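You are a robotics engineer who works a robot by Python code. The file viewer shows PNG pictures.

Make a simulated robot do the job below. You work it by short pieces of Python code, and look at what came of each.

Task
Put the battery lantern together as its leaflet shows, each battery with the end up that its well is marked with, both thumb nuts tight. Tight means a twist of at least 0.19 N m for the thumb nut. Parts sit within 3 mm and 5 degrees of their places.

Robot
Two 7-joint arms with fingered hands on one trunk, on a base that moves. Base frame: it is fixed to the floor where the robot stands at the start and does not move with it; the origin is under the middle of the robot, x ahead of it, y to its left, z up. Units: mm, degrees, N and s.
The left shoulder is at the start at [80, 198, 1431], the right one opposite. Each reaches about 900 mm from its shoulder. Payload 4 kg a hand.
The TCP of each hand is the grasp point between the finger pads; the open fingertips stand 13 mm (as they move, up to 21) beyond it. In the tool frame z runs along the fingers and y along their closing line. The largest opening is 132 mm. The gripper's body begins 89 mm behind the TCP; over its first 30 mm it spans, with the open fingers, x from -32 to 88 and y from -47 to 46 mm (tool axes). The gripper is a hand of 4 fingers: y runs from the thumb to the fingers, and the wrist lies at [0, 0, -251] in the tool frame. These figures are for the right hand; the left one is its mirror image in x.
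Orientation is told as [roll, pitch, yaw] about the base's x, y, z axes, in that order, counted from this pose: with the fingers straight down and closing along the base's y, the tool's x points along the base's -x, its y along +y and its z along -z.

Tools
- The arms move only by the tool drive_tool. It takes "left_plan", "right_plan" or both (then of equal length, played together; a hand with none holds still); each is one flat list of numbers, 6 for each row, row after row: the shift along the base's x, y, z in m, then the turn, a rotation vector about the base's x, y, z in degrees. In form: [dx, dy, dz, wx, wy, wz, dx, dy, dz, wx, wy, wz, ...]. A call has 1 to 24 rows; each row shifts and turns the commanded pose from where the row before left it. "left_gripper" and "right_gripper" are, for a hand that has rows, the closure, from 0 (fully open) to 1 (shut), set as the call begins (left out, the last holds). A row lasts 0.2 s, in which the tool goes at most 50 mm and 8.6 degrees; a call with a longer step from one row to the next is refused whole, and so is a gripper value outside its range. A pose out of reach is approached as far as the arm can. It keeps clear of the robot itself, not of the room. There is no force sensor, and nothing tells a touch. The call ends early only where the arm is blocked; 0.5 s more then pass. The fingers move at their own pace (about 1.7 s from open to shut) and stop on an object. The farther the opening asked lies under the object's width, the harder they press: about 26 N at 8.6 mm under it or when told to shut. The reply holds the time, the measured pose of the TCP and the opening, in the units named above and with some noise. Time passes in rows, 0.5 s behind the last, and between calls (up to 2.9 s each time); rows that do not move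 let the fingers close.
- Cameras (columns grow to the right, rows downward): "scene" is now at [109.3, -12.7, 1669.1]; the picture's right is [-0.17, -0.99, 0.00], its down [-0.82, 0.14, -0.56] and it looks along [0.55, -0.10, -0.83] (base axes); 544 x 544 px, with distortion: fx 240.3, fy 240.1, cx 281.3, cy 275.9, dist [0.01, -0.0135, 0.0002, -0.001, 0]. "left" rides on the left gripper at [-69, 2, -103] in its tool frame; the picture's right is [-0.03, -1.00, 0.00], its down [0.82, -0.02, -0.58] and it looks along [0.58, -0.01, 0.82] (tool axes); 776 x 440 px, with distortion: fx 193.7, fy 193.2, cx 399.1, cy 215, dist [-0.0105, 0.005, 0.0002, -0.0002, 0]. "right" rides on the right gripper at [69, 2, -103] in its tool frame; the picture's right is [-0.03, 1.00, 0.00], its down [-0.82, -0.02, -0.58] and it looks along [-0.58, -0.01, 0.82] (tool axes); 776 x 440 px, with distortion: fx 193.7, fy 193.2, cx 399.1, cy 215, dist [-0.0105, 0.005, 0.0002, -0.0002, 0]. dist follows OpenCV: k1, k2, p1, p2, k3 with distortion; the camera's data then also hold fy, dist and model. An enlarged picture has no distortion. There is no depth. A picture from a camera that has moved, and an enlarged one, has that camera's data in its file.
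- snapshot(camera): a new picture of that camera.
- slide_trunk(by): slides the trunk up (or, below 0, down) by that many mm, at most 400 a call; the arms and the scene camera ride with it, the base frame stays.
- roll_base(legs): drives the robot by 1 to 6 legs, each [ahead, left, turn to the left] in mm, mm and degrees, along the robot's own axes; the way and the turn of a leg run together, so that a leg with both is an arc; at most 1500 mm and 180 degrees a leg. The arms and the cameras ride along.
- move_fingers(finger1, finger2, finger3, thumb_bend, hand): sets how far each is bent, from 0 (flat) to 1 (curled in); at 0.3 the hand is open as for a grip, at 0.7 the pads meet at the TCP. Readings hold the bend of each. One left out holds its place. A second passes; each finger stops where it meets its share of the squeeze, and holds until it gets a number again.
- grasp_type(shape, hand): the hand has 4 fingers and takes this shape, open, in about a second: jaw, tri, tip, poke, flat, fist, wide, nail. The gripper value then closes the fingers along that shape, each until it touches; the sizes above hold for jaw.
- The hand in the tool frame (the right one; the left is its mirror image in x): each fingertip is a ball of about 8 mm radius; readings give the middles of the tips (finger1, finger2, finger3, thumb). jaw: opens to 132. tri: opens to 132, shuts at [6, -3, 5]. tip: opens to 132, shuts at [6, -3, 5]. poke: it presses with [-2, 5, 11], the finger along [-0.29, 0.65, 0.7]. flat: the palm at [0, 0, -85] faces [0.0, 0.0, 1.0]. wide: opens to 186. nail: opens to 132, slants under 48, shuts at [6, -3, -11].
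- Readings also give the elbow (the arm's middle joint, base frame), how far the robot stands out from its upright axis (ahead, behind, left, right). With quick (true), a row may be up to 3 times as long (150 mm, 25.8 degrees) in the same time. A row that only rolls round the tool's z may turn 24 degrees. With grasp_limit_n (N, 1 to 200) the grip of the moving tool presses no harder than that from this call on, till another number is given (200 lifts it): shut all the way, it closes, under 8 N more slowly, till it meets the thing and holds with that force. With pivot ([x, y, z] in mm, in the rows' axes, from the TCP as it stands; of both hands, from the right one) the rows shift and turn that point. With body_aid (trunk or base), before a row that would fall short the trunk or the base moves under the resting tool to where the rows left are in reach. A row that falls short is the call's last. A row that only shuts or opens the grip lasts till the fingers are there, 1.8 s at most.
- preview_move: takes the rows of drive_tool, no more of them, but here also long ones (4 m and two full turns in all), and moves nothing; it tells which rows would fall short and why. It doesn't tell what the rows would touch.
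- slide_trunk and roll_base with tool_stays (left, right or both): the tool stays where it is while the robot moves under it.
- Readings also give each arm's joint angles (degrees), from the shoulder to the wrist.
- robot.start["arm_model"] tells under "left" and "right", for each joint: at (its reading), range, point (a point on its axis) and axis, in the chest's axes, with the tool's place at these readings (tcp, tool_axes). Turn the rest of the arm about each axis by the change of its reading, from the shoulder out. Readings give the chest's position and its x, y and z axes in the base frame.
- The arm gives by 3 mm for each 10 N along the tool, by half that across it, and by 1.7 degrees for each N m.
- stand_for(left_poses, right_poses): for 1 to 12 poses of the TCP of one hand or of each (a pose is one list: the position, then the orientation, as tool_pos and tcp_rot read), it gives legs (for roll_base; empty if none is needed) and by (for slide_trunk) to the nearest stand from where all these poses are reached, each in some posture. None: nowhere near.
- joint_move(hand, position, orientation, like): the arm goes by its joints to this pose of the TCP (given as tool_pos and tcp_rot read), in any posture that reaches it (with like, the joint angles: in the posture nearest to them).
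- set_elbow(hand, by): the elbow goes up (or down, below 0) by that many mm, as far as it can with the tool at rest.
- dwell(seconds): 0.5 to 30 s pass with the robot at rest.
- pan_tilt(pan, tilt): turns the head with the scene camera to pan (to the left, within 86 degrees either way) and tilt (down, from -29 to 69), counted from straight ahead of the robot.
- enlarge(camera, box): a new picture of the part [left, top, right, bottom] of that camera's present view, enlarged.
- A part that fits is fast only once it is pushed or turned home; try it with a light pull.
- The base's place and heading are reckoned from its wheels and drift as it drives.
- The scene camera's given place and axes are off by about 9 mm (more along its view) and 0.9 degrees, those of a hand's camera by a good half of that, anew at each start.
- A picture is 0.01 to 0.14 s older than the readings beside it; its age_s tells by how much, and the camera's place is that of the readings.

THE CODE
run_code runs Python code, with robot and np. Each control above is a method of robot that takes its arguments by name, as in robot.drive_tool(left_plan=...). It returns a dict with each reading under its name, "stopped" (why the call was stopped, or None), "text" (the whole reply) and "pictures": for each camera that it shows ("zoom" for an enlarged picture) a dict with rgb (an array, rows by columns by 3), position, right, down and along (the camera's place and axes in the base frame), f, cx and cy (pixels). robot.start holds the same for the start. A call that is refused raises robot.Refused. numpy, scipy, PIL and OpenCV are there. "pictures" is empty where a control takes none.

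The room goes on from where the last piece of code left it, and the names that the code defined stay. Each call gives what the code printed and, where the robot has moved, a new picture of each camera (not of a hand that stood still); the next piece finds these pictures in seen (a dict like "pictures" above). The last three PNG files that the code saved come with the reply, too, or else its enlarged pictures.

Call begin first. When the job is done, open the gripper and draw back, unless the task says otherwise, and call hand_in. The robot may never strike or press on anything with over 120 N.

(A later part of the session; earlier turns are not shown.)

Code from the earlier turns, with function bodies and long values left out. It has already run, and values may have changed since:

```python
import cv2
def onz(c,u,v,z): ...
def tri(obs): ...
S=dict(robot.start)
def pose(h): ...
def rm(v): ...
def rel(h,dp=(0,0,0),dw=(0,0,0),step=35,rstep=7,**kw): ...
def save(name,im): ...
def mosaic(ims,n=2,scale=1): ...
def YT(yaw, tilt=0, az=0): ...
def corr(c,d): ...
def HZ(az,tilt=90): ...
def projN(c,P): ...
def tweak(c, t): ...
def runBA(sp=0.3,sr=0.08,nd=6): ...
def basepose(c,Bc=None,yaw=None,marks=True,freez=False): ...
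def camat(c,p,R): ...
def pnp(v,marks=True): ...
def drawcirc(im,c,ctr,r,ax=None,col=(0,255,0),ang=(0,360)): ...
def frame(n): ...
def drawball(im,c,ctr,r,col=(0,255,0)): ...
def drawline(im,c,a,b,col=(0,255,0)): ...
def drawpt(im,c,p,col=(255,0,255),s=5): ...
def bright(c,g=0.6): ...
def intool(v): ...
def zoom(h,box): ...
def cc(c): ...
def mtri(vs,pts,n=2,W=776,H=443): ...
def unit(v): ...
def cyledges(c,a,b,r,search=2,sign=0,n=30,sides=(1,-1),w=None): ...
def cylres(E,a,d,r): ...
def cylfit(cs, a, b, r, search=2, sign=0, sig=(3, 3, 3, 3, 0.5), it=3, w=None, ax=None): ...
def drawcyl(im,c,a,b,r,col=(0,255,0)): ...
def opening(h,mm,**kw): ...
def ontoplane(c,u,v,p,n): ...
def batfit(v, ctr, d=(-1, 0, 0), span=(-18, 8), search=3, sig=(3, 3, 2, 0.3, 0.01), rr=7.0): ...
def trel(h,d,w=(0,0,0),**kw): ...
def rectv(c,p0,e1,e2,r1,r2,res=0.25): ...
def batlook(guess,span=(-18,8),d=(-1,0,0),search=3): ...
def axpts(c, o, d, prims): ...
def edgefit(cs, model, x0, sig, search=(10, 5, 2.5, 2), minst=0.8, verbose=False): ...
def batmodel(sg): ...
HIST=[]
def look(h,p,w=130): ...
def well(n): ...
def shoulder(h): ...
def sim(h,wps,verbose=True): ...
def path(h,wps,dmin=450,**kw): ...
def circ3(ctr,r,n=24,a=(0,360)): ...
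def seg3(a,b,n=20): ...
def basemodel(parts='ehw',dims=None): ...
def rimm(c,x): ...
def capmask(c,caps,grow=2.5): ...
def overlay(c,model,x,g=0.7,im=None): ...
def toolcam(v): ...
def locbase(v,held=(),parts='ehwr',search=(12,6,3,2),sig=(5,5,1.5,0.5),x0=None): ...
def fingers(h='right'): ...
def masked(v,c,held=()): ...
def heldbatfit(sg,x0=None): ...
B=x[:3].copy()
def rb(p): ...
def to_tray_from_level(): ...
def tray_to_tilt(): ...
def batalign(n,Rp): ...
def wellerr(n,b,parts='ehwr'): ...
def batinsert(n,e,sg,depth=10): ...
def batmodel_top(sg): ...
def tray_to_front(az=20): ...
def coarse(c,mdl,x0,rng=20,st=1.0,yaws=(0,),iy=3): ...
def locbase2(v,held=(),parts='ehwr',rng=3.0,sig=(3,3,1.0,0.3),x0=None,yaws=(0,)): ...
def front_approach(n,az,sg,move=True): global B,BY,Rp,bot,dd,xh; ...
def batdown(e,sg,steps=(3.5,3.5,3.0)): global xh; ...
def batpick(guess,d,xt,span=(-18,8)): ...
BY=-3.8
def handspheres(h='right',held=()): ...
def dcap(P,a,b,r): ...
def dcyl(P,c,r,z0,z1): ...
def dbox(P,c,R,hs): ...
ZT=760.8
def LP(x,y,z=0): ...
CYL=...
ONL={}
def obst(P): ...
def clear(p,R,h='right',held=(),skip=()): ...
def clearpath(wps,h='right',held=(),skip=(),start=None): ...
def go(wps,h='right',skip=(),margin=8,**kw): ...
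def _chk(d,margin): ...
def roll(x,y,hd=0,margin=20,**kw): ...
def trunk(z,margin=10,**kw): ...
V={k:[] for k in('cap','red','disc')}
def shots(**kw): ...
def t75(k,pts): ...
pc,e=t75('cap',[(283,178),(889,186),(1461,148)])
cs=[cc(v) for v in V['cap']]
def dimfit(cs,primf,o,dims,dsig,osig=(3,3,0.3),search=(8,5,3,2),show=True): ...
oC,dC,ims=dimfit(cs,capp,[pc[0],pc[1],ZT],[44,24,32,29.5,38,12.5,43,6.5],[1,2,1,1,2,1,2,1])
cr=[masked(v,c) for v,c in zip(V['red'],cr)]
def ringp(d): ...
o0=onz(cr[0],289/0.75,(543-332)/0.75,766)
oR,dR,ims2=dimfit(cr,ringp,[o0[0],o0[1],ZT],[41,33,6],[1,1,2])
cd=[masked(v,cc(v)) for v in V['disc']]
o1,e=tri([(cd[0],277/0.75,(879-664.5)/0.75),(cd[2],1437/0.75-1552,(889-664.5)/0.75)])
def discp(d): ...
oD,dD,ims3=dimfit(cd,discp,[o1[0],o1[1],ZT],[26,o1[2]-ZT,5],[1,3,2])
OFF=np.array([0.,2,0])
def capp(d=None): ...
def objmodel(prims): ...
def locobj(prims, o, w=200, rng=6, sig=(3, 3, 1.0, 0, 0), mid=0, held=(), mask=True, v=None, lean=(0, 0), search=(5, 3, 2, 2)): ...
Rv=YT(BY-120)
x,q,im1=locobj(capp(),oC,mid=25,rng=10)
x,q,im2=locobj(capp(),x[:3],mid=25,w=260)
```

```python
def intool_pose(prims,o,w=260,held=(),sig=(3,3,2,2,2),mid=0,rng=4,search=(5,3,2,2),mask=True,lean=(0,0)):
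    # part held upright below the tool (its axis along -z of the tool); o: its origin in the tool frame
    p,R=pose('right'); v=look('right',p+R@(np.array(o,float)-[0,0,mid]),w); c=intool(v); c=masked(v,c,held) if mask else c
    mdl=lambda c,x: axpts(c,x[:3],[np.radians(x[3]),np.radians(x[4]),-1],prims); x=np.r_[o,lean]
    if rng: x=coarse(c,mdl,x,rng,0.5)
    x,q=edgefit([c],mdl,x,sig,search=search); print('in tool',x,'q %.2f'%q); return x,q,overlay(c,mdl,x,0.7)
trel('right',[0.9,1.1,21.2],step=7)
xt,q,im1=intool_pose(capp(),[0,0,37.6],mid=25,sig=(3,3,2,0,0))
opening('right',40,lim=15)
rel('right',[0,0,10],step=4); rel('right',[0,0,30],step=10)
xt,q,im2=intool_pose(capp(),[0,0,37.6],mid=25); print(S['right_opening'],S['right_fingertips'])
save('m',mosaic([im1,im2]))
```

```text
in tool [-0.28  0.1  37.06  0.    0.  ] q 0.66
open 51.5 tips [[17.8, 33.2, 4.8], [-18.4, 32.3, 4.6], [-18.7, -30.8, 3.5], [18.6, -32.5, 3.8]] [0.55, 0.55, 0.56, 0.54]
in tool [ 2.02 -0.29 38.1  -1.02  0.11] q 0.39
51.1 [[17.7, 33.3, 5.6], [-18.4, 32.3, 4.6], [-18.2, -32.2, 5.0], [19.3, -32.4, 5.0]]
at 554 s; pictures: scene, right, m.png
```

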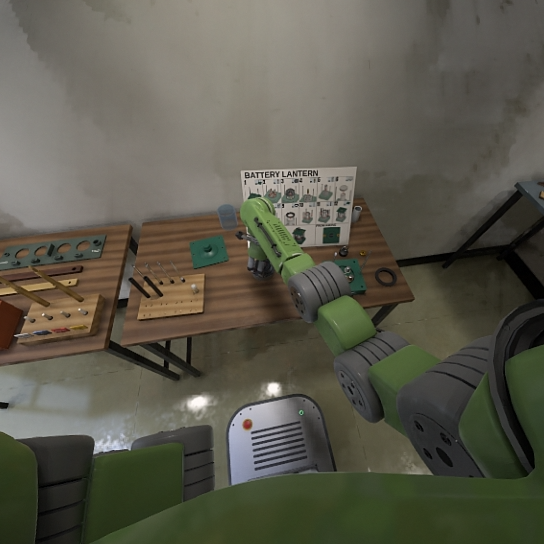

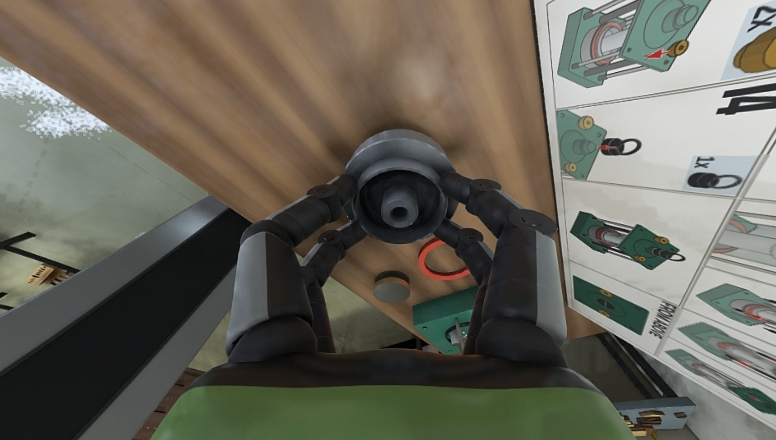

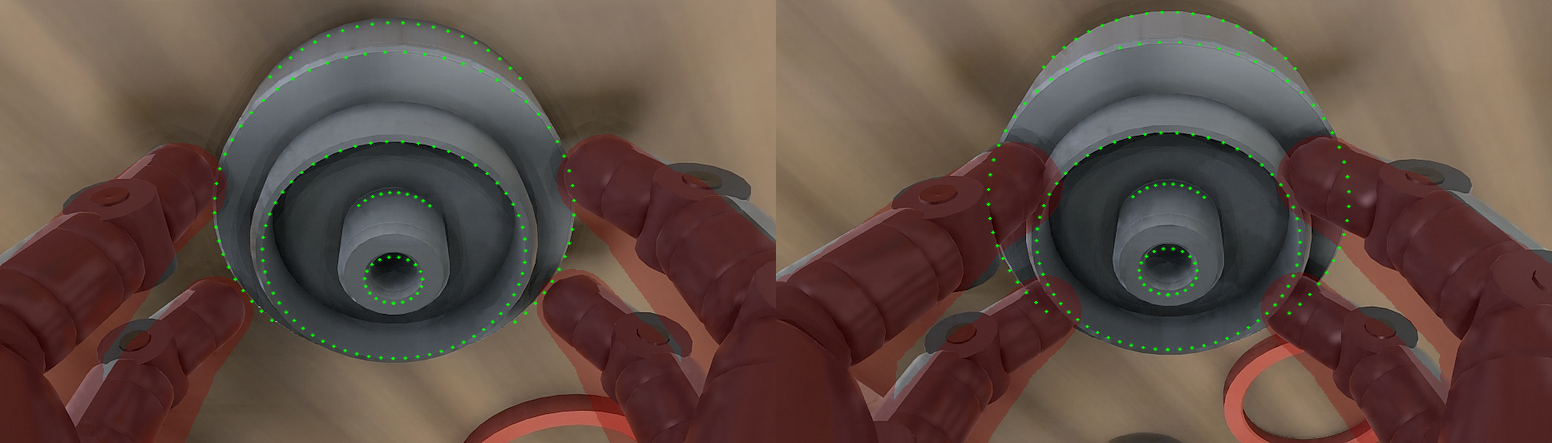

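```python
hv=HIST[-4:]
csC=[cc(v) for v in V['cap']]+[masked(v,toolcam(v)) for v in hv[:3]]
for c,v in zip(csC[3:],hv[:3]): c['rgb']=c['raw']
for c in csC: c.pop('raw',None)
def capd(d):
    rs,hs,ri,hr,hk,rh,ro,hf=d
    return [('c',0,rs,-35,35,20),('c',hs,rs-0.15,60,125,15),('c',hs,rs-0.15,-125,-60,15),('c',hr,ri,-60,60,40),('c',hr,ri,120,240,30),('c',hk,rh,-180,180,20),('c',hf,ro,-45,45,20),('c',hf,ri,130,230,20)]
o,d,ims=dimfit(csC,capd,[658.5,-142.5,ZT],[44.2,24,29.5,37.5,43,6.4,32.5,24.5],[1,1,1,1,1,1,1,1],search=(5,3,2,2))
CAPP=capd(d)[:-1]
v=hv[3]; xt,q,im2=intool_pose(CAPP,[1,0,37.6],mid=25)
save('m',mosaic(ims[1:]+[im2]))
```

```text
o [ 658.73 -142.02  760.78] dims [44.   24.57 29.48 38.81 43.48  6.36 32.7  25.35] q 0.91
in tool [ 2.3  -0.2  37.    0.74  0.08] q 0.53
at 554 s; pictures: m.png
```

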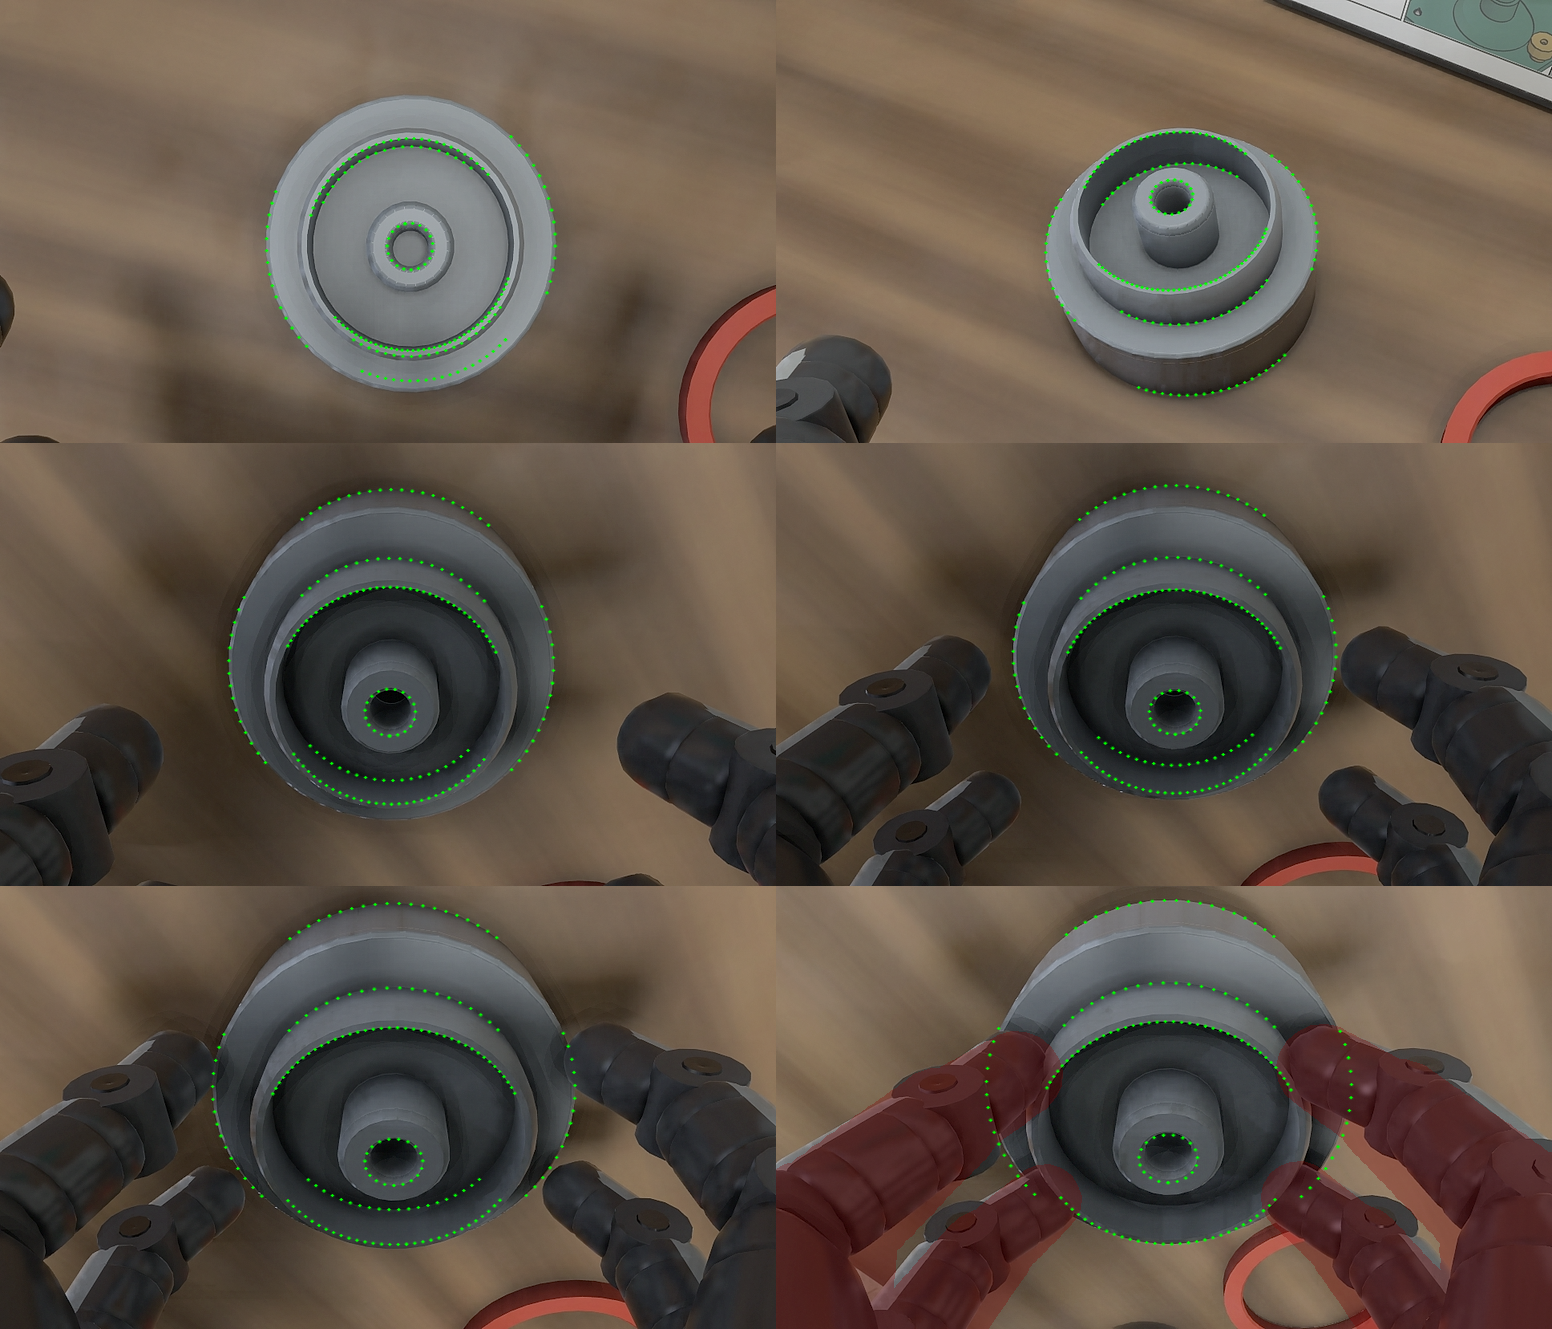

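```python
def tfit(v,prims,x0,sig=(3,3,2,2,2),search=(4,3,2,2),starts=((0,0,0),),mask=True,held=()):
    c=intool(v); c=masked(v,c,held) if mask else c
    mdl=lambda c,x: axpts(c,x[:3],[np.radians(x[3]),np.radians(x[4]),-1],prims); out=[]
    for s in starts:
        x=np.array(x0,float); x[:3]+=s; x=coarse(c,mdl,x,3,0.4); out.append(edgefit([c],mdl,x,sig,search=search))
    x,q=max(out,key=lambda t:t[1]); return x,q,overlay(c,mdl,x,0.7),out
ST=[(0,0,z) for z in(-3,-1.5,0,1.5,3)]
x,q,im1,out=tfit(hv[2],CAPP,[0,0,37.6,0,0],starts=ST,mask=False); print(*out,sep='\n')
x,q,im2,out=tfit(HIST[-1],CAPP,[0,0,37.6,0,0],starts=ST); print(*out,sep='\n')
save('m',mosaic([im1,im2]))
```

```text
(array([ 1.26,  0.23, 35.35,  0.58, -0.05]), 0.6)
(array([ 1.02, -0.06, 37.23, -0.01,  0.27]), 0.84375)
(array([ 1.02, -0.06, 37.23, -0.01,  0.26]), 0.84375)
(array([ 1.02, -0.06, 37.23, -0.01,  0.27]), 0.8375)
(array([ 1.01, -0.07, 37.24, -0.01,  0.27]), 0.83125)
(array([ 2.31, -0.2 , 36.99,  0.74,  0.07]), 0.54375)
(array([ 2.31, -0.18, 36.98,  0.75,  0.04]), 0.54375)
(array([ 2.31, -0.21, 36.99,  0.75,  0.08]), 0.54375)
(array([ 2.03, -0.22, 38.97,  0.18,  0.08]), 0.6375)
(array([ 2.03, -0.21, 38.97,  0.18,  0.07]), 0.64375)
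at 554 s; pictures: m.png
```

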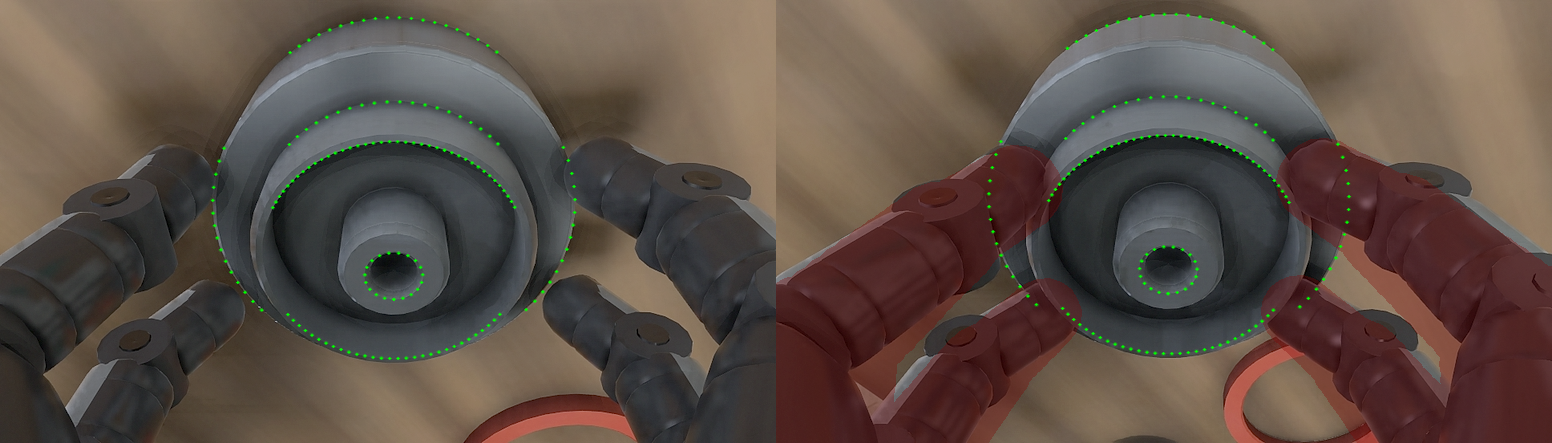

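```python
xcap=x.copy()
def masked(v,c,held=()):
    ct=intool(v); m=capmask(ct,fingers()+[h for h in held if len(h)==3],grow=1.0)
    mm=np.zeros(m.shape,np.uint8)
    for h in held:
        if len(h)==4:
            _,a,b,r=h; F=frame(np.array(b,float)-a); th=np.linspace(0,6.283,40)[:,None]; ring=(r+0.8)*(np.cos(th)*F[:,0]+np.sin(th)*F[:,1])
            cv2.fillConvexPoly(mm,cv2.convexHull(np.clip(projN(ct,np.vstack([a+ring,b+ring])),-5000,5000).astype(np.int32)),1)
    m|=mm>0
    yy,xx=np.mgrid[:m.shape[0],:m.shape[1]]; m|=((yy-ct['cy'])/ct['f']>(348-215)/193.2)
    c=dict(c); im=c['rgb'].astype(np.float32); im[m]=np.nan; c['raw']=c['rgb']; c['rgb']=im; return c
def heldring(o,r,z0,z1,rr=4):
    th=np.linspace(0,6.283,25); P=np.stack([np.cos(th),np.sin(th),0*th],1)*(r-rr)+[o[0],o[1],0]
    return [(P[i]+[0,0,z],P[i+1]+[0,0,z],rr) for i in range(24) for z in (z0+rr,z1-rr)]
def baseerr(o,held,target=(0,0,0),w=330,rng=4,parts='ehr',yaws=(0,),at=None):
    # error from the held point o (tool frame) to a target on the lantern, by one picture
    v=look('right',LP(*target)*[1,1,0]+[0,0,B[2]] if at is None else at,w); x,q,c,mdl=locbase2(v,held,parts=parts,rng=rng,yaws=yaws,sig=(3,3,1.5,0.5)); p,R=v['tool']
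    e=x[:3]+rm([0,0,x[3]])@np.array(target,float)-(p+R@np.array(o,float)); print('base',x,'q %.2f'%q,'err',e); return e,x,overlay(c,mdl,x)
CYL.pop('cap')
HELD=heldring(xcap,44,14,39); mk=[('cyl',xcap[:3],xcap[:3]-[0,0,25],44),('cyl',xcap[:3],xcap[:3]-[0,0,39],33)]
p,R=pose('right')
go([([640,-160,995],Rv),(B+[0,0,200],Rv)])
e,x,im1=baseerr(xcap[:3],mk,rng=12,yaws=(-1,0,1),w=260); B[:2]=x[:2]; BY=x[3]
Rv=YT(BY-120)
go([(B+[0,0,155]-Rv@xcap[:3],Rv),(B+[0,0,30]-Rv@xcap[:3],Rv)],margin=6,step=15)
e,x,im2=baseerr(xcap[:3],mk)
z=look('scene',B+[0,0,30],80)
save('m',mosaic([im1,im2,bright(z,0.8)[50:493]]))
```

```text
clear [(18.7, 'rod+1'), (24.6, 'rod-1'), (46.0, 'table'), (94.4, 'leaflet')]
right pos [595.7, -433.0, 996.3] rot [0.4, -0.1, -123.9] open 51.0 q [16.9, 2.6, 86.5, 21.7, 56.0, -142.9, 74.7] t 559.9 stopped None
base [ 597.64 -435.    794.56   -3.81] q 0.56 err [   0.79   -3.6  -162.77]
clear [(11.2, 'rod+1'), (11.2, 'rod-1'), (30.0, 'base'), (65.2, 'table')]
right pos [598.5, -437.2, 866.7] rot [-0.2, 0.1, -123.6] open 51.0 q [17.4, 0.9, 67.0, 30.2, 42.0, -121.5, 59.6] t 563.3 stopped None
base [ 597.85 -435.23  795.38   -3.72] q 0.40 err [ -1.52   0.03 -32.36]
at 563 s; pictures: scene, right, m.png
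```

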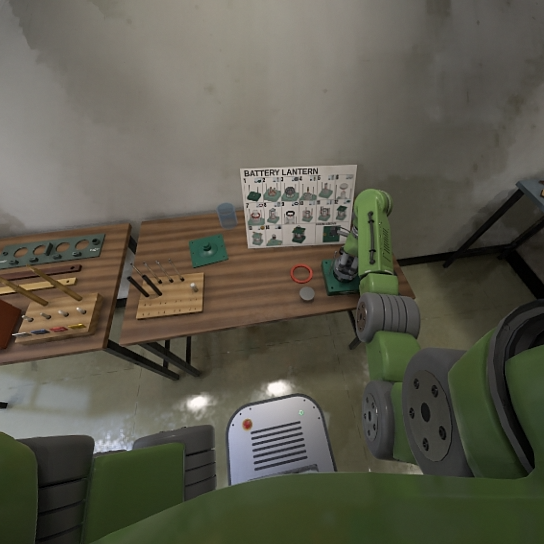

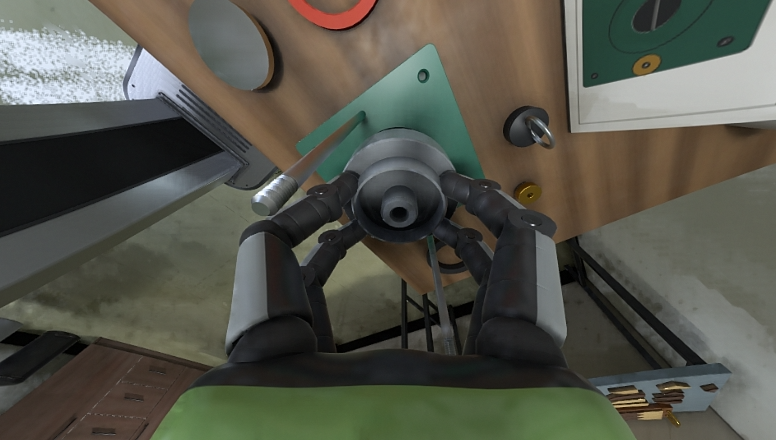

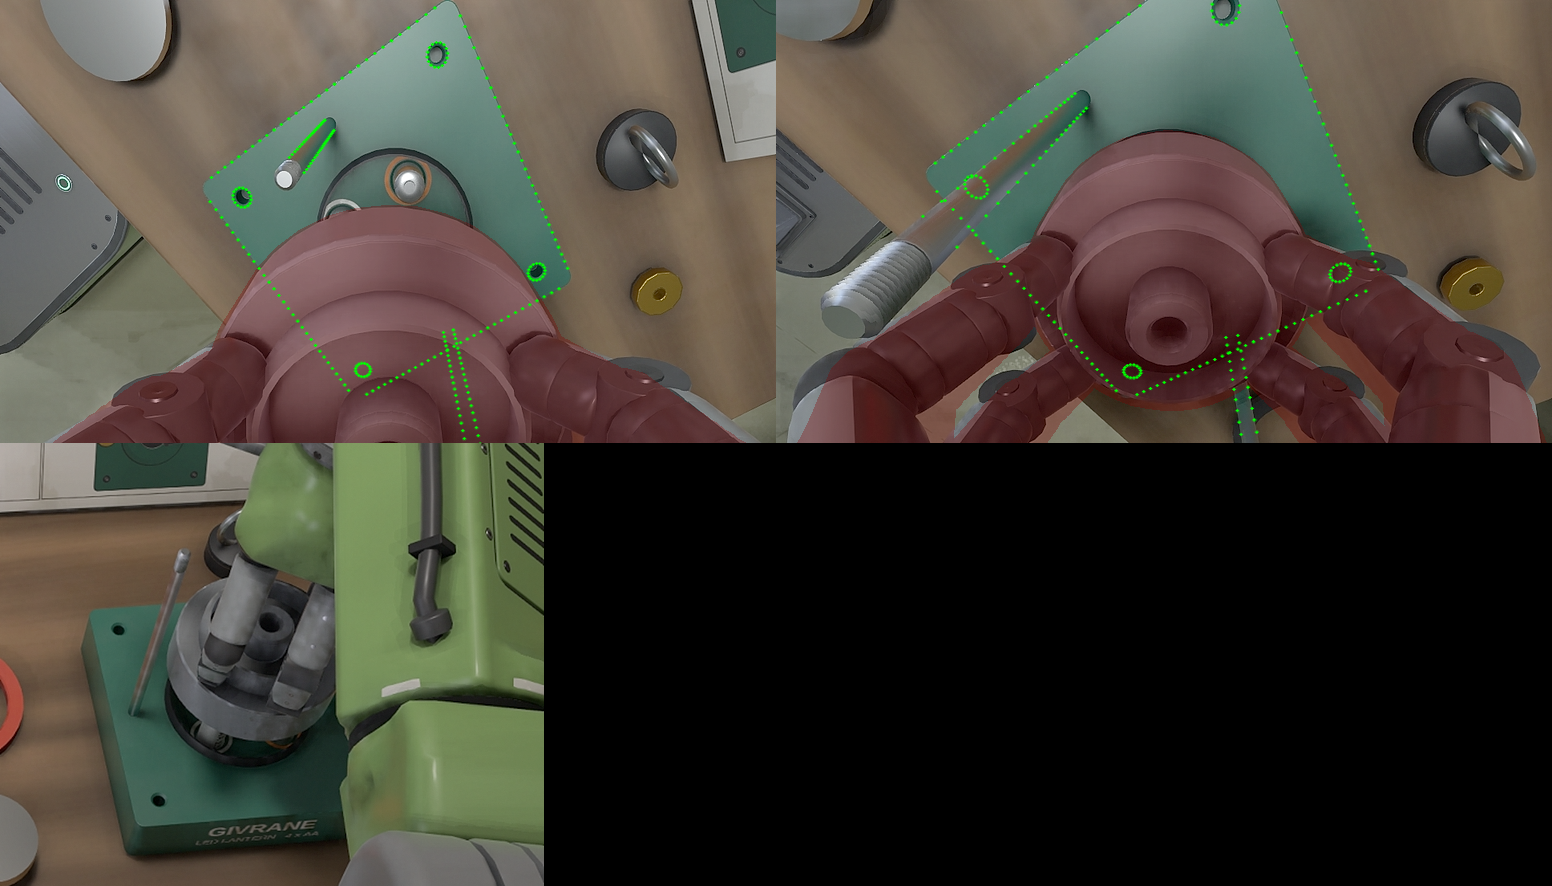

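```python
rel('right',[e[0],e[1],0]); rel('right',[0,0,e[2]+9],step=6)
e,x,im1=baseerr(xcap[:3],mk,rng=2)
xt,q,_,out=tfit(look('right',pose('right')[0]-[0,0,14],260),CAPP,xcap); print(xt,q)
assert abs(e[2]+9)<2.5
rel('right',[e[0],e[1],0]); rel('right',[0,0,e[2]+2.5],step=2.5)
e,x,im2=baseerr(xcap[:3],mk,rng=2)
xt,q,_,out=tfit(look('right',pose('right')[0]-[0,0,14],260),CAPP,xcap); print(xt,q)
z=look('scene',B+[0,0,20],60)
save('m',mosaic([im1,im2,bright(z,0.8)[50:493]]))
```

```text
base [ 596.98 -435.15  795.45   -3.98] q 0.42 err [ 0.51 -0.19 -8.09]
[ 2.52 -0.27 39.13 -0.49 -0.06] 0.66875
base [ 598.19 -433.83  795.93   -3.91] q 0.41 err [ 0.06  0.37 -3.11]
[ 2.87 -0.18 37.32 -0.04 -0.05] 0.525
at 568 s; pictures: scene, right, m.png
```

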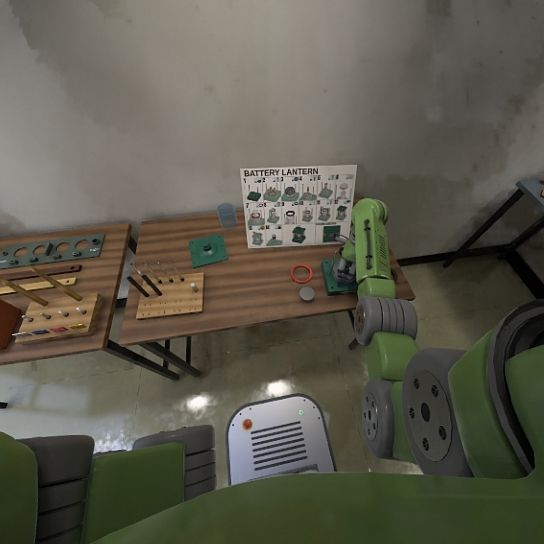

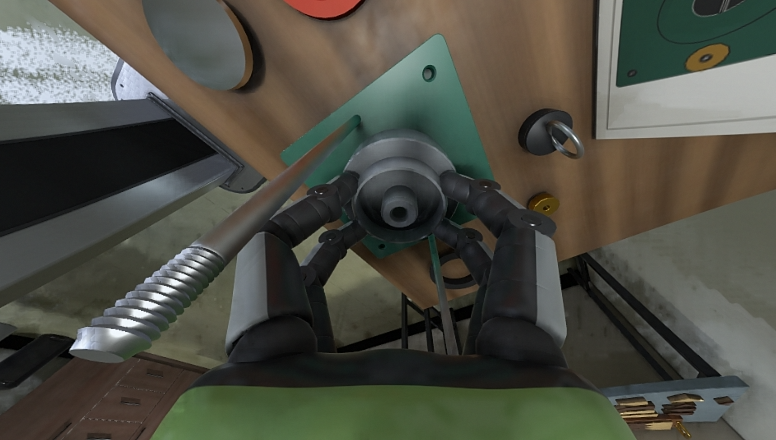

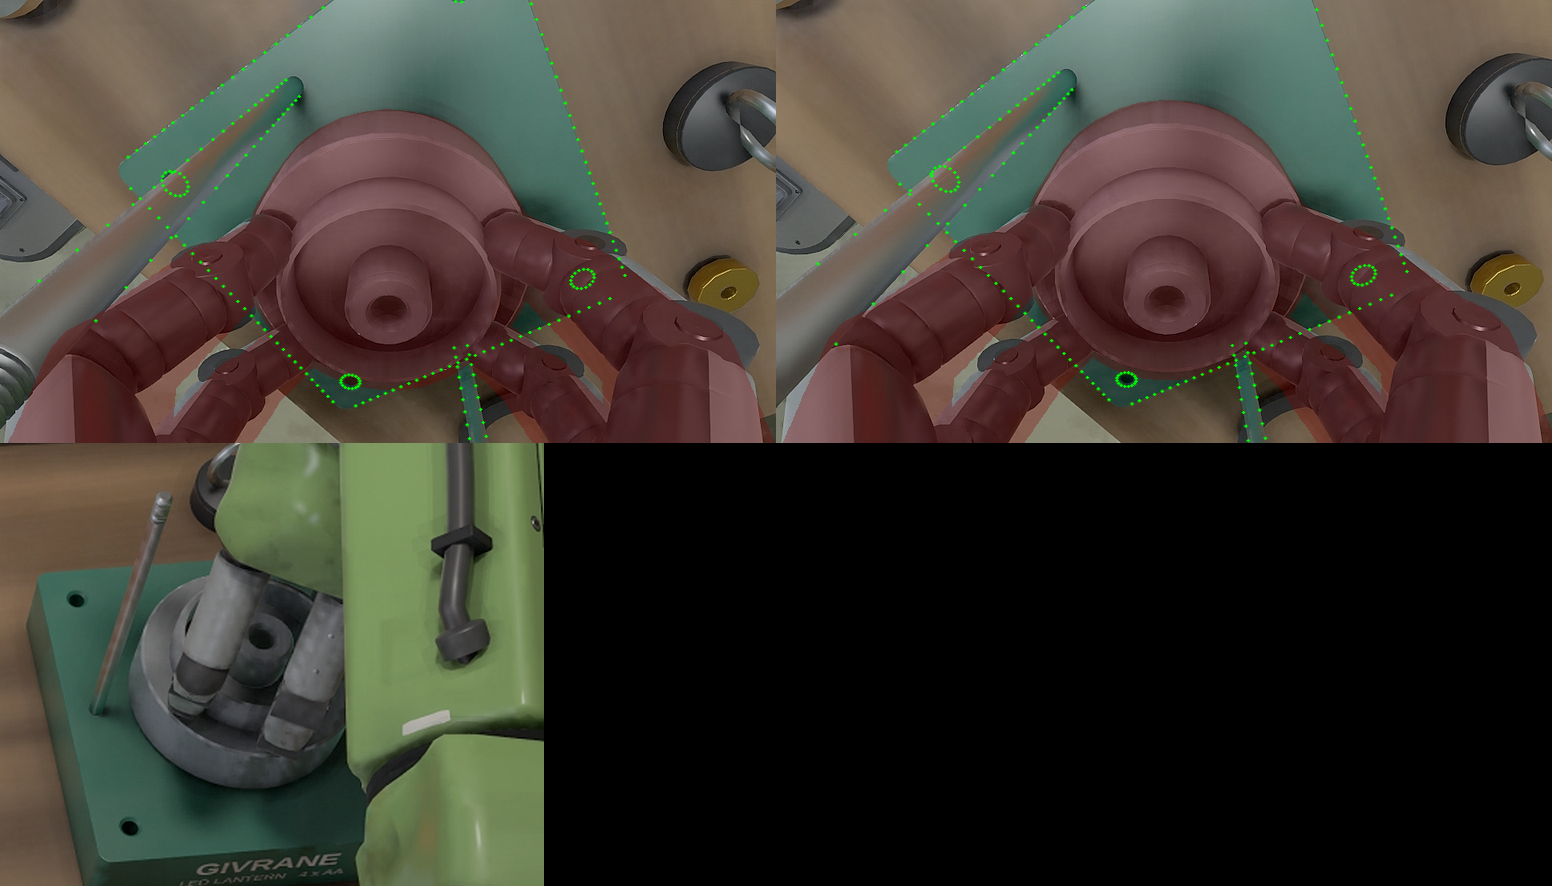

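```python
def onlantern(prims,z0,held=(),w=330,x0=None,parts='ehr',sig=(3,3,2,2,2),v=None,rng=4):
    # pose of a part relative to the base, both from one picture
    if v is None: v=look('right',B+[0,0,z0],w)
    xb,qb,c,mdl=locbase2(v,held,parts=parts,rng=rng,sig=(3,3,1.5,0.5)); c2=masked(v,toolcam(v)); m2=objmodel(prims); out=[]
    for dz in(-3,-1.5,0,1.5,3):
        x=coarse(c2,m2,np.r_[xb[:3]+rm([0,0,xb[3]])@(np.array([0,0,z0+dz]) if x0 is None else np.array(x0)+[0,0,z0+dz]),0,0],2.5,0.4); out.append(edgefit([c2],m2,x,sig,search=(4,3,2,2)))
    x,q=max(out,key=lambda t:t[1]); r_=rm([0,0,-xb[3]])@(x[:3]-xb[:3])
    print('base',xb,'q %.2f'%qb,'| part on base',r_,'lean',x[3:],'q %.2f'%q); im=overlay(c2,m2,x,0.8); overlay(c,mdl,xb,im=im); return r_,xb,im
rel('right',[0,0.3,-3],step=1.5); r_,xb,im1=onlantern(CAPP,0,mk)
rel('right',[0,0,-3],step=1.5); r_,xb,im2=onlantern(CAPP,0,mk); print(S['right_fingertips'])
save('m',mosaic([im1,im2]))
```

```text
base [ 596.95 -434.61  796.77   -3.85] q 0.44 | part on base [0.05 0.1  0.63] lean [-0.03  0.07] q 0.61
base [ 596.92 -434.67  796.91   -3.8 ] q 0.39 | part on base [0.09 0.05 0.55] lean [0.09 0.11] q 0.58
[[17.7, 33.3, 5.6], [-18.4, 32.3, 4.6], [-18.2, -32.2, 5.0], [18.9, -32.4, 4.3]]
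at 570 s; pictures: scene, m.png
```

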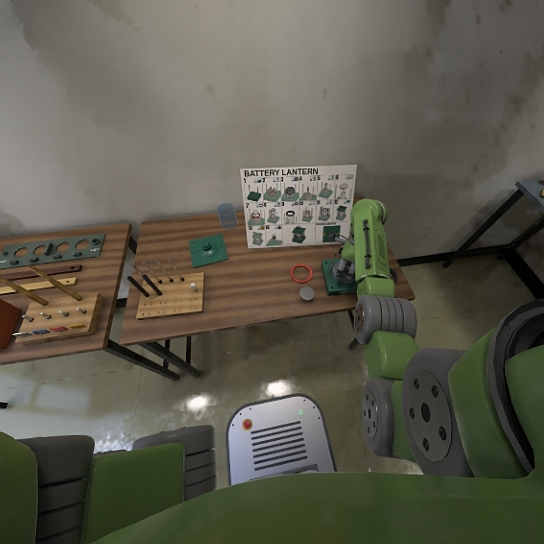

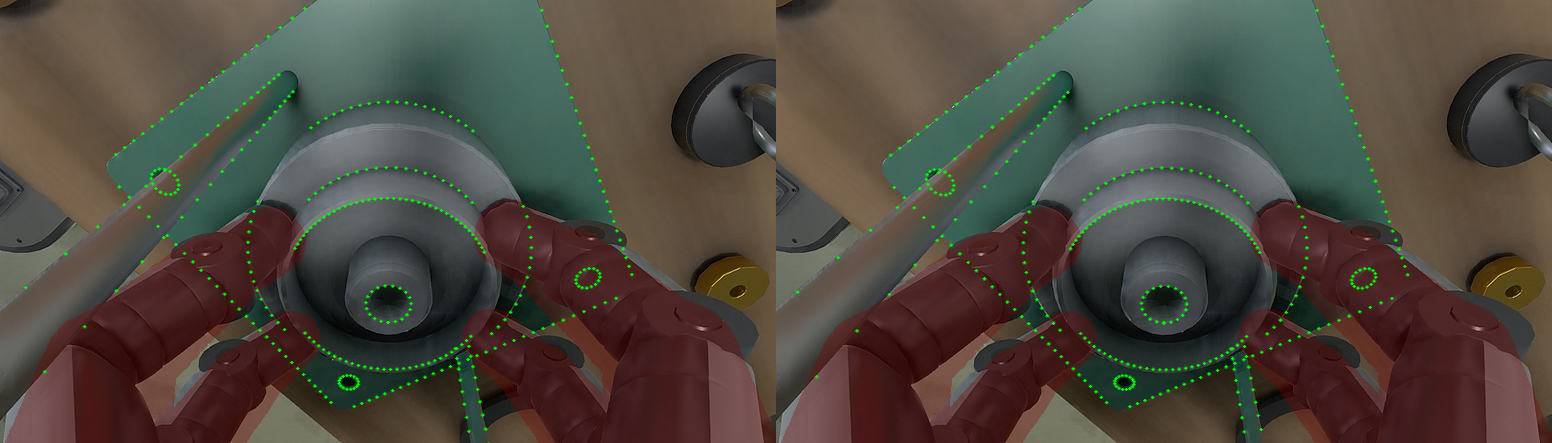

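```python
rel('right',[0,0,2.5]); opening('right',72); HELD=[]
p,R=pose('right'); go([(p+[0,0,40],R)],margin=5,step=10)
r_,xb,im1=onlantern(CAPP,0,[],w=300)
ONL['cap']=(0,0,44,25.5); ONL['capring']=(0,0,33,43.5)
p,R=pose('right'); go([([p[0],p[1],985],R)],margin=5,step=20)
r_,xb,im2=onlantern(CAPP,0,[],w=220)
save('m',mosaic([im1,im2]))
```

```text
open 72.5 tips [[18.7, 44.5, 5.7], [-17.7, 44.6, 5.1], [-18.0, -43.7, 4.9], [18.8, -43.8, 5.1]] [0.48, 0.48, 0.48, 0.48]
clear [(11.6, 'rod-1'), (16.3, 'rod+1'), (31.1, 'base'), (57.1, 'knob')]
right pos [596.6, -437.5, 874.6] rot [-0.3, -0.2, -123.6] open 72.5 q [17.3, 0.7, 68.9, 29.1, 42.5, -122.7, 60.3] t 574.7 stopped None
base [ 596.7  -435.89  795.6    -3.76] q 0.60 | part on base [0.15 0.15 0.69] lean [0.04 0.03] q 0.91
clear [(22.6, 'rod-1'), (26.7, 'rod+1'), (31.4, 'capring'), (46.8, 'cap')]
right pos [596.5, -437.1, 985.0] rot [-0.3, 0.0, -123.7] open 72.5 q [17.4, 2.5, 86.5, 18.6, 52.5, -137.9, 70.3] t 576.5 stopped None
base [ 597.62 -435.07  796.07   -3.8 ] q 0.85 | part on base [0.15 0.27 1.17] lean [ 0.06 -0.15] q 0.99
at 577 s; pictures: scene, right, m.png
```

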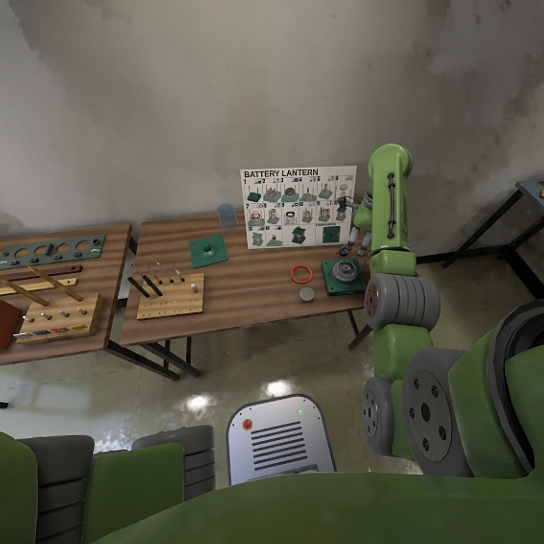

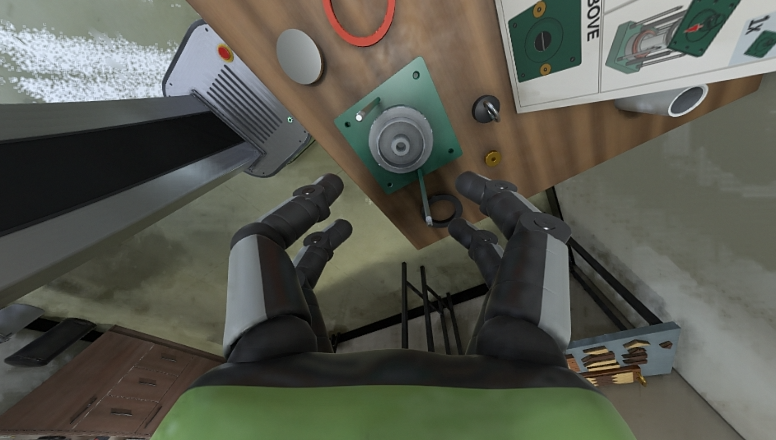

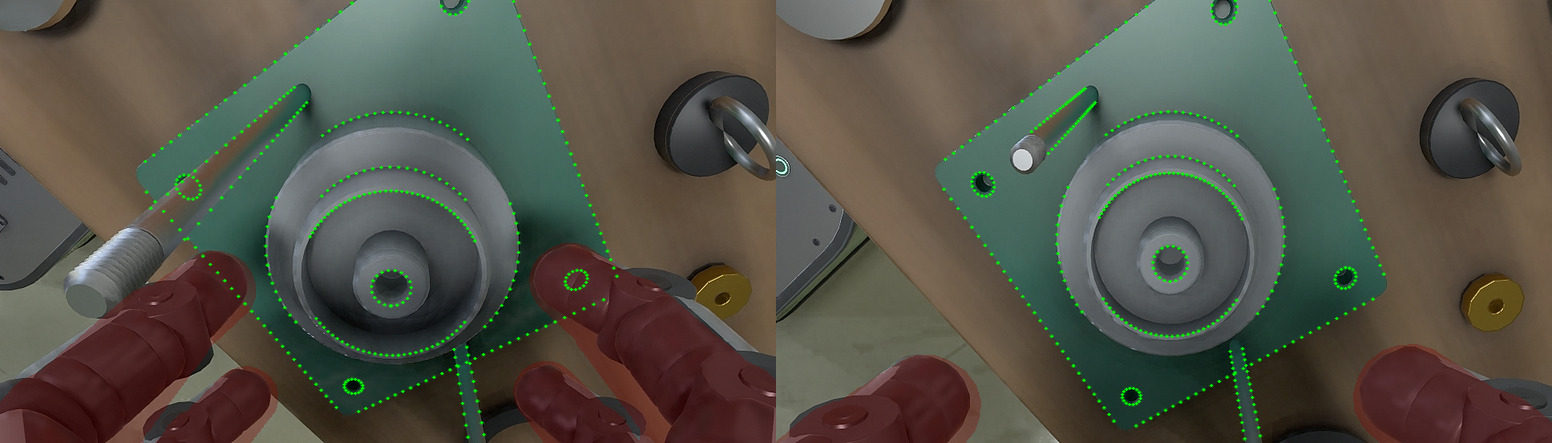

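```python
roll(30,170)
LED=np.array([625,104,778.5])+OFF
Rl=YT(-94)
V['led']=[]
go([([600,-20,930],YT(-110)),(LED+[0,-40,150],YT(-94))]); shots(led=(LED+[0,0,20],130))
go([(LED+[-30,-20,100],YT(-40))]); shots(led=(LED+[0,0,20],130))
go([(LED+[-10,-20,100],YT(-80)),(LED+[0,-18,70],Rl)]); shots(led=(LED+[0,0,20],130))
save('m',mosaic([bright(v,0.9) for v in V['led']]))
```

```text
robot [25.5, 171.8, 1.4] [29.3, 173.7, 1312.5] None
clear [(60.5, 'p1'), (99.3, 'p2'), (106.7, 'led'), (115.7, 'top')]
right pos [624.3, 65.2, 929.4] rot [0.4, 0.1, -93.9] open 72.5 q [-8.2, 13.1, 68.8, 18.5, 43.5, -124.4, 57.2] t 582.6 stopped None
clear [(32.8, 'p1'), (50.3, 'led'), (64.1, 'p2'), (77.7, 's1')]
right pos [594.2, 86.2, 877.7] rot [-0.3, 0.2, -39.9] open 72.5 q [-11.1, 6.0, 62.5, 30.3, 42.7, -123.1, 5.3] t 585.3 stopped None
clear [(23.7, 'p1'), (36.4, 'led'), (47.4, 'p2'), (54.6, 'top')]
right pos [626.5, 89.0, 847.9] rot [0.0, -0.4, -93.9] open 72.5 q [-10.7, 16.6, 55.0, 19.2, 35.6, -110.7, 52.3] t 588.7 stopped None
at 589 s; pictures: scene, right, left, m.png
```

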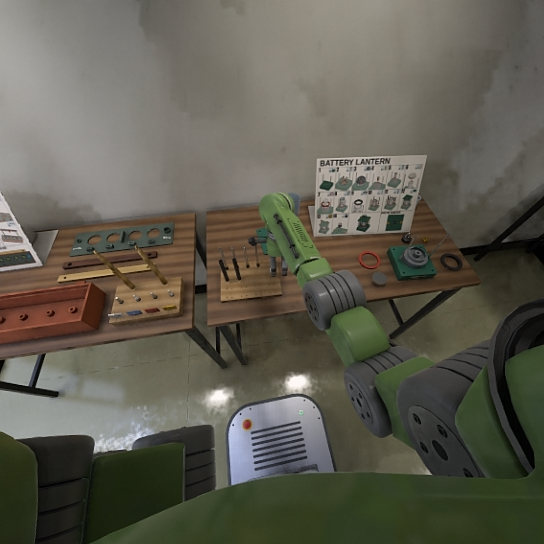

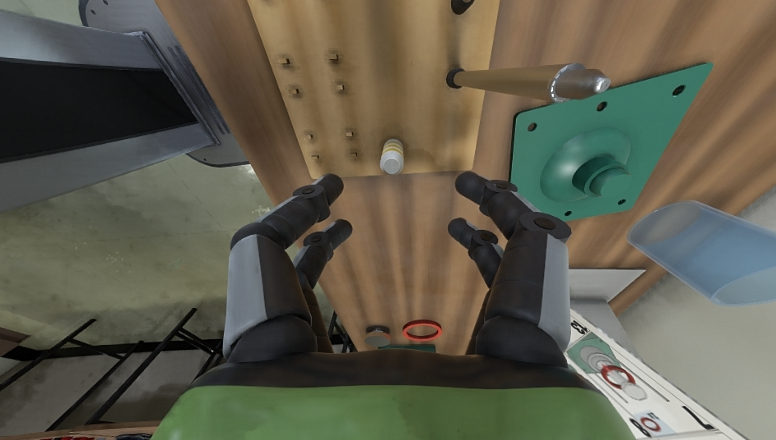

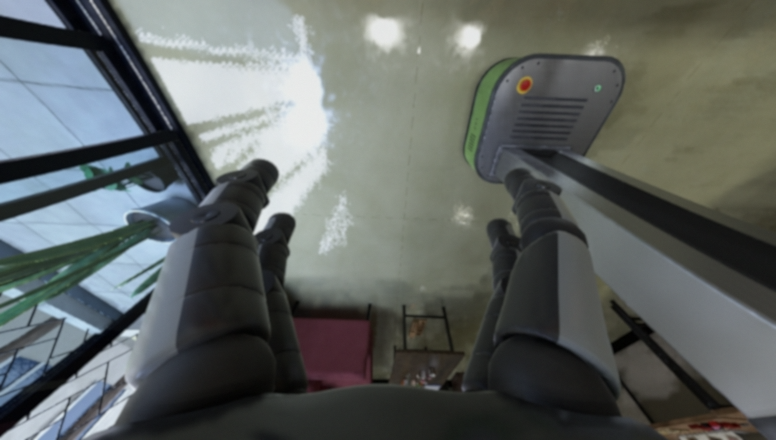

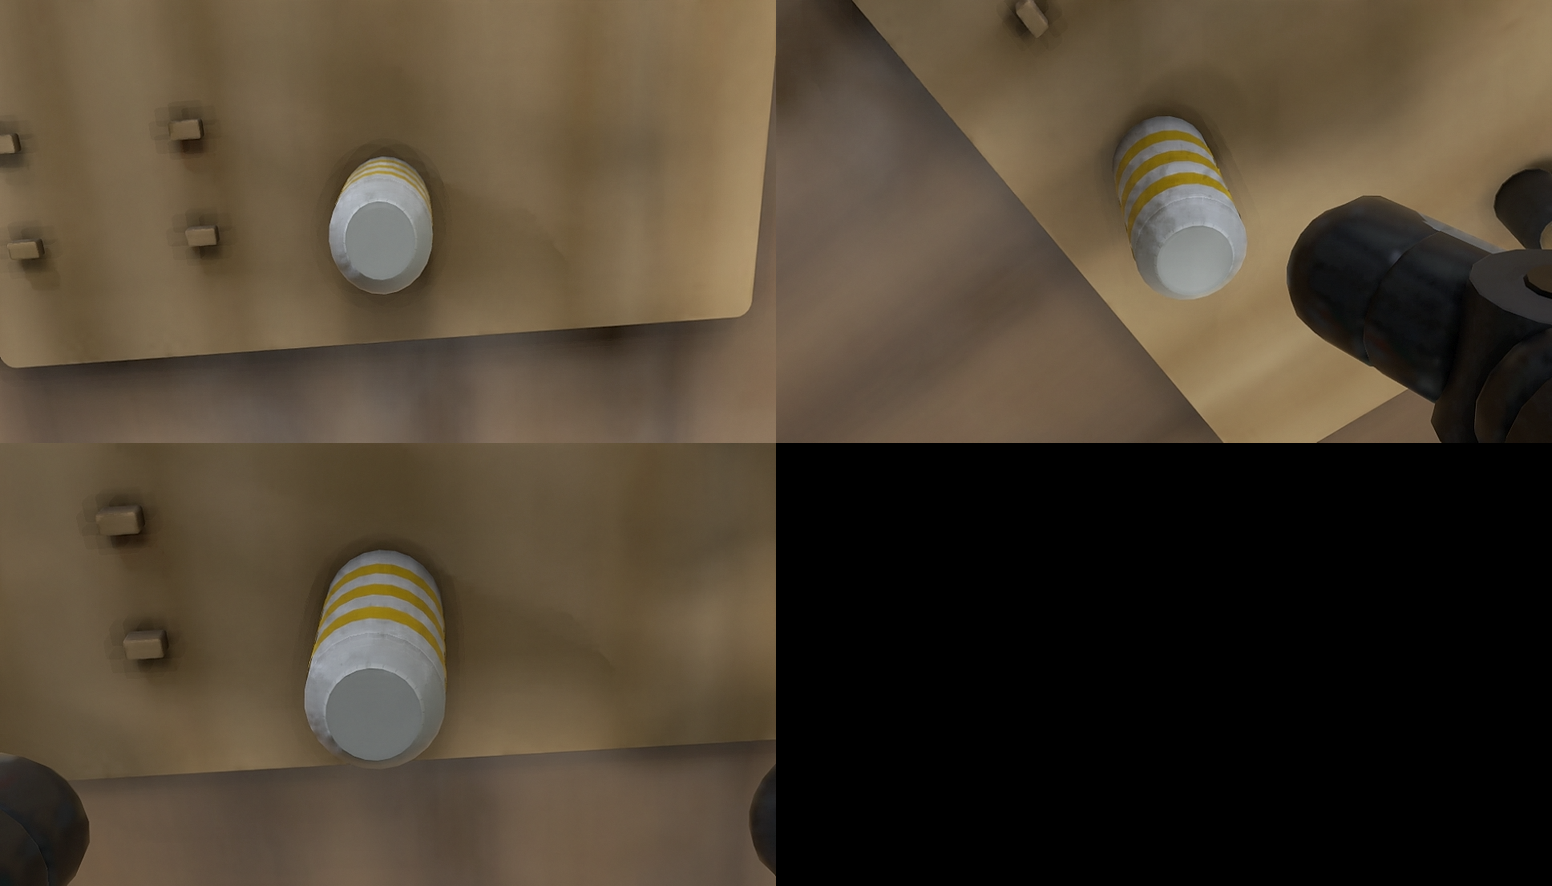

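```python
pt,e=mtri(V['led'],[(380,240),(1194,260),(375,714)]); print(pt,e)
cs=[cc(v) for v in V['led']]; c=cs[2]; m=unit((c['position']-pt)*[1,1,0])
rt=np.linalg.norm(onz(c,424,714-443,pt[2])-onz(c,326,714-443,pt[2]))/2; rb_=np.linalg.norm(onz(c,446,700-443,pt[2]-3.5)-onz(c,305,700-443,pt[2]-3.5))/2; print(rt,rb_)
hs=[ontoplane(c,380,vv-443,pt+m*rb_,m)[2]-778.6 for vv in (549,564,573,584,594,606,618,632)]; print(np.round(hs,1))
def ledd(d):
    r,H,rt=d[:3]
    return [('c',H,rt,-180,180,50),('c',0,r,-55,55,20),('s',2,H-8,r,15),('c',d[9],r,95,120,5),('c',d[9],r,-120,-95,5)]+[('c',h,r,-50,50,14) for h in d[3:9]]
oL,dL,ims=dimfit(cs,ledd,[pt[0],pt[1],778.6],[rb_,pt[2]-778.6,rt]+hs[1:7]+[pt[2]-778.6-4],[0.5,1,0.5]+[1]*7,search=(4,3,2,2))
LEDP=ledd(dL); save('m',mosaic(ims))
```

```text
[622.69 110.97 817.93] 0.73
6.117636790177461 8.959132783258315
[-0.   7.8 12.3 17.5 22.  27.1 31.9 37.2]
o [623.17 111.01 778.71] dims [ 9.05 38.9   6.01  6.86 11.92 16.93 22.03 27.02 31.68 33.6 ] q 0.70
at 589 s; pictures: m.png
```

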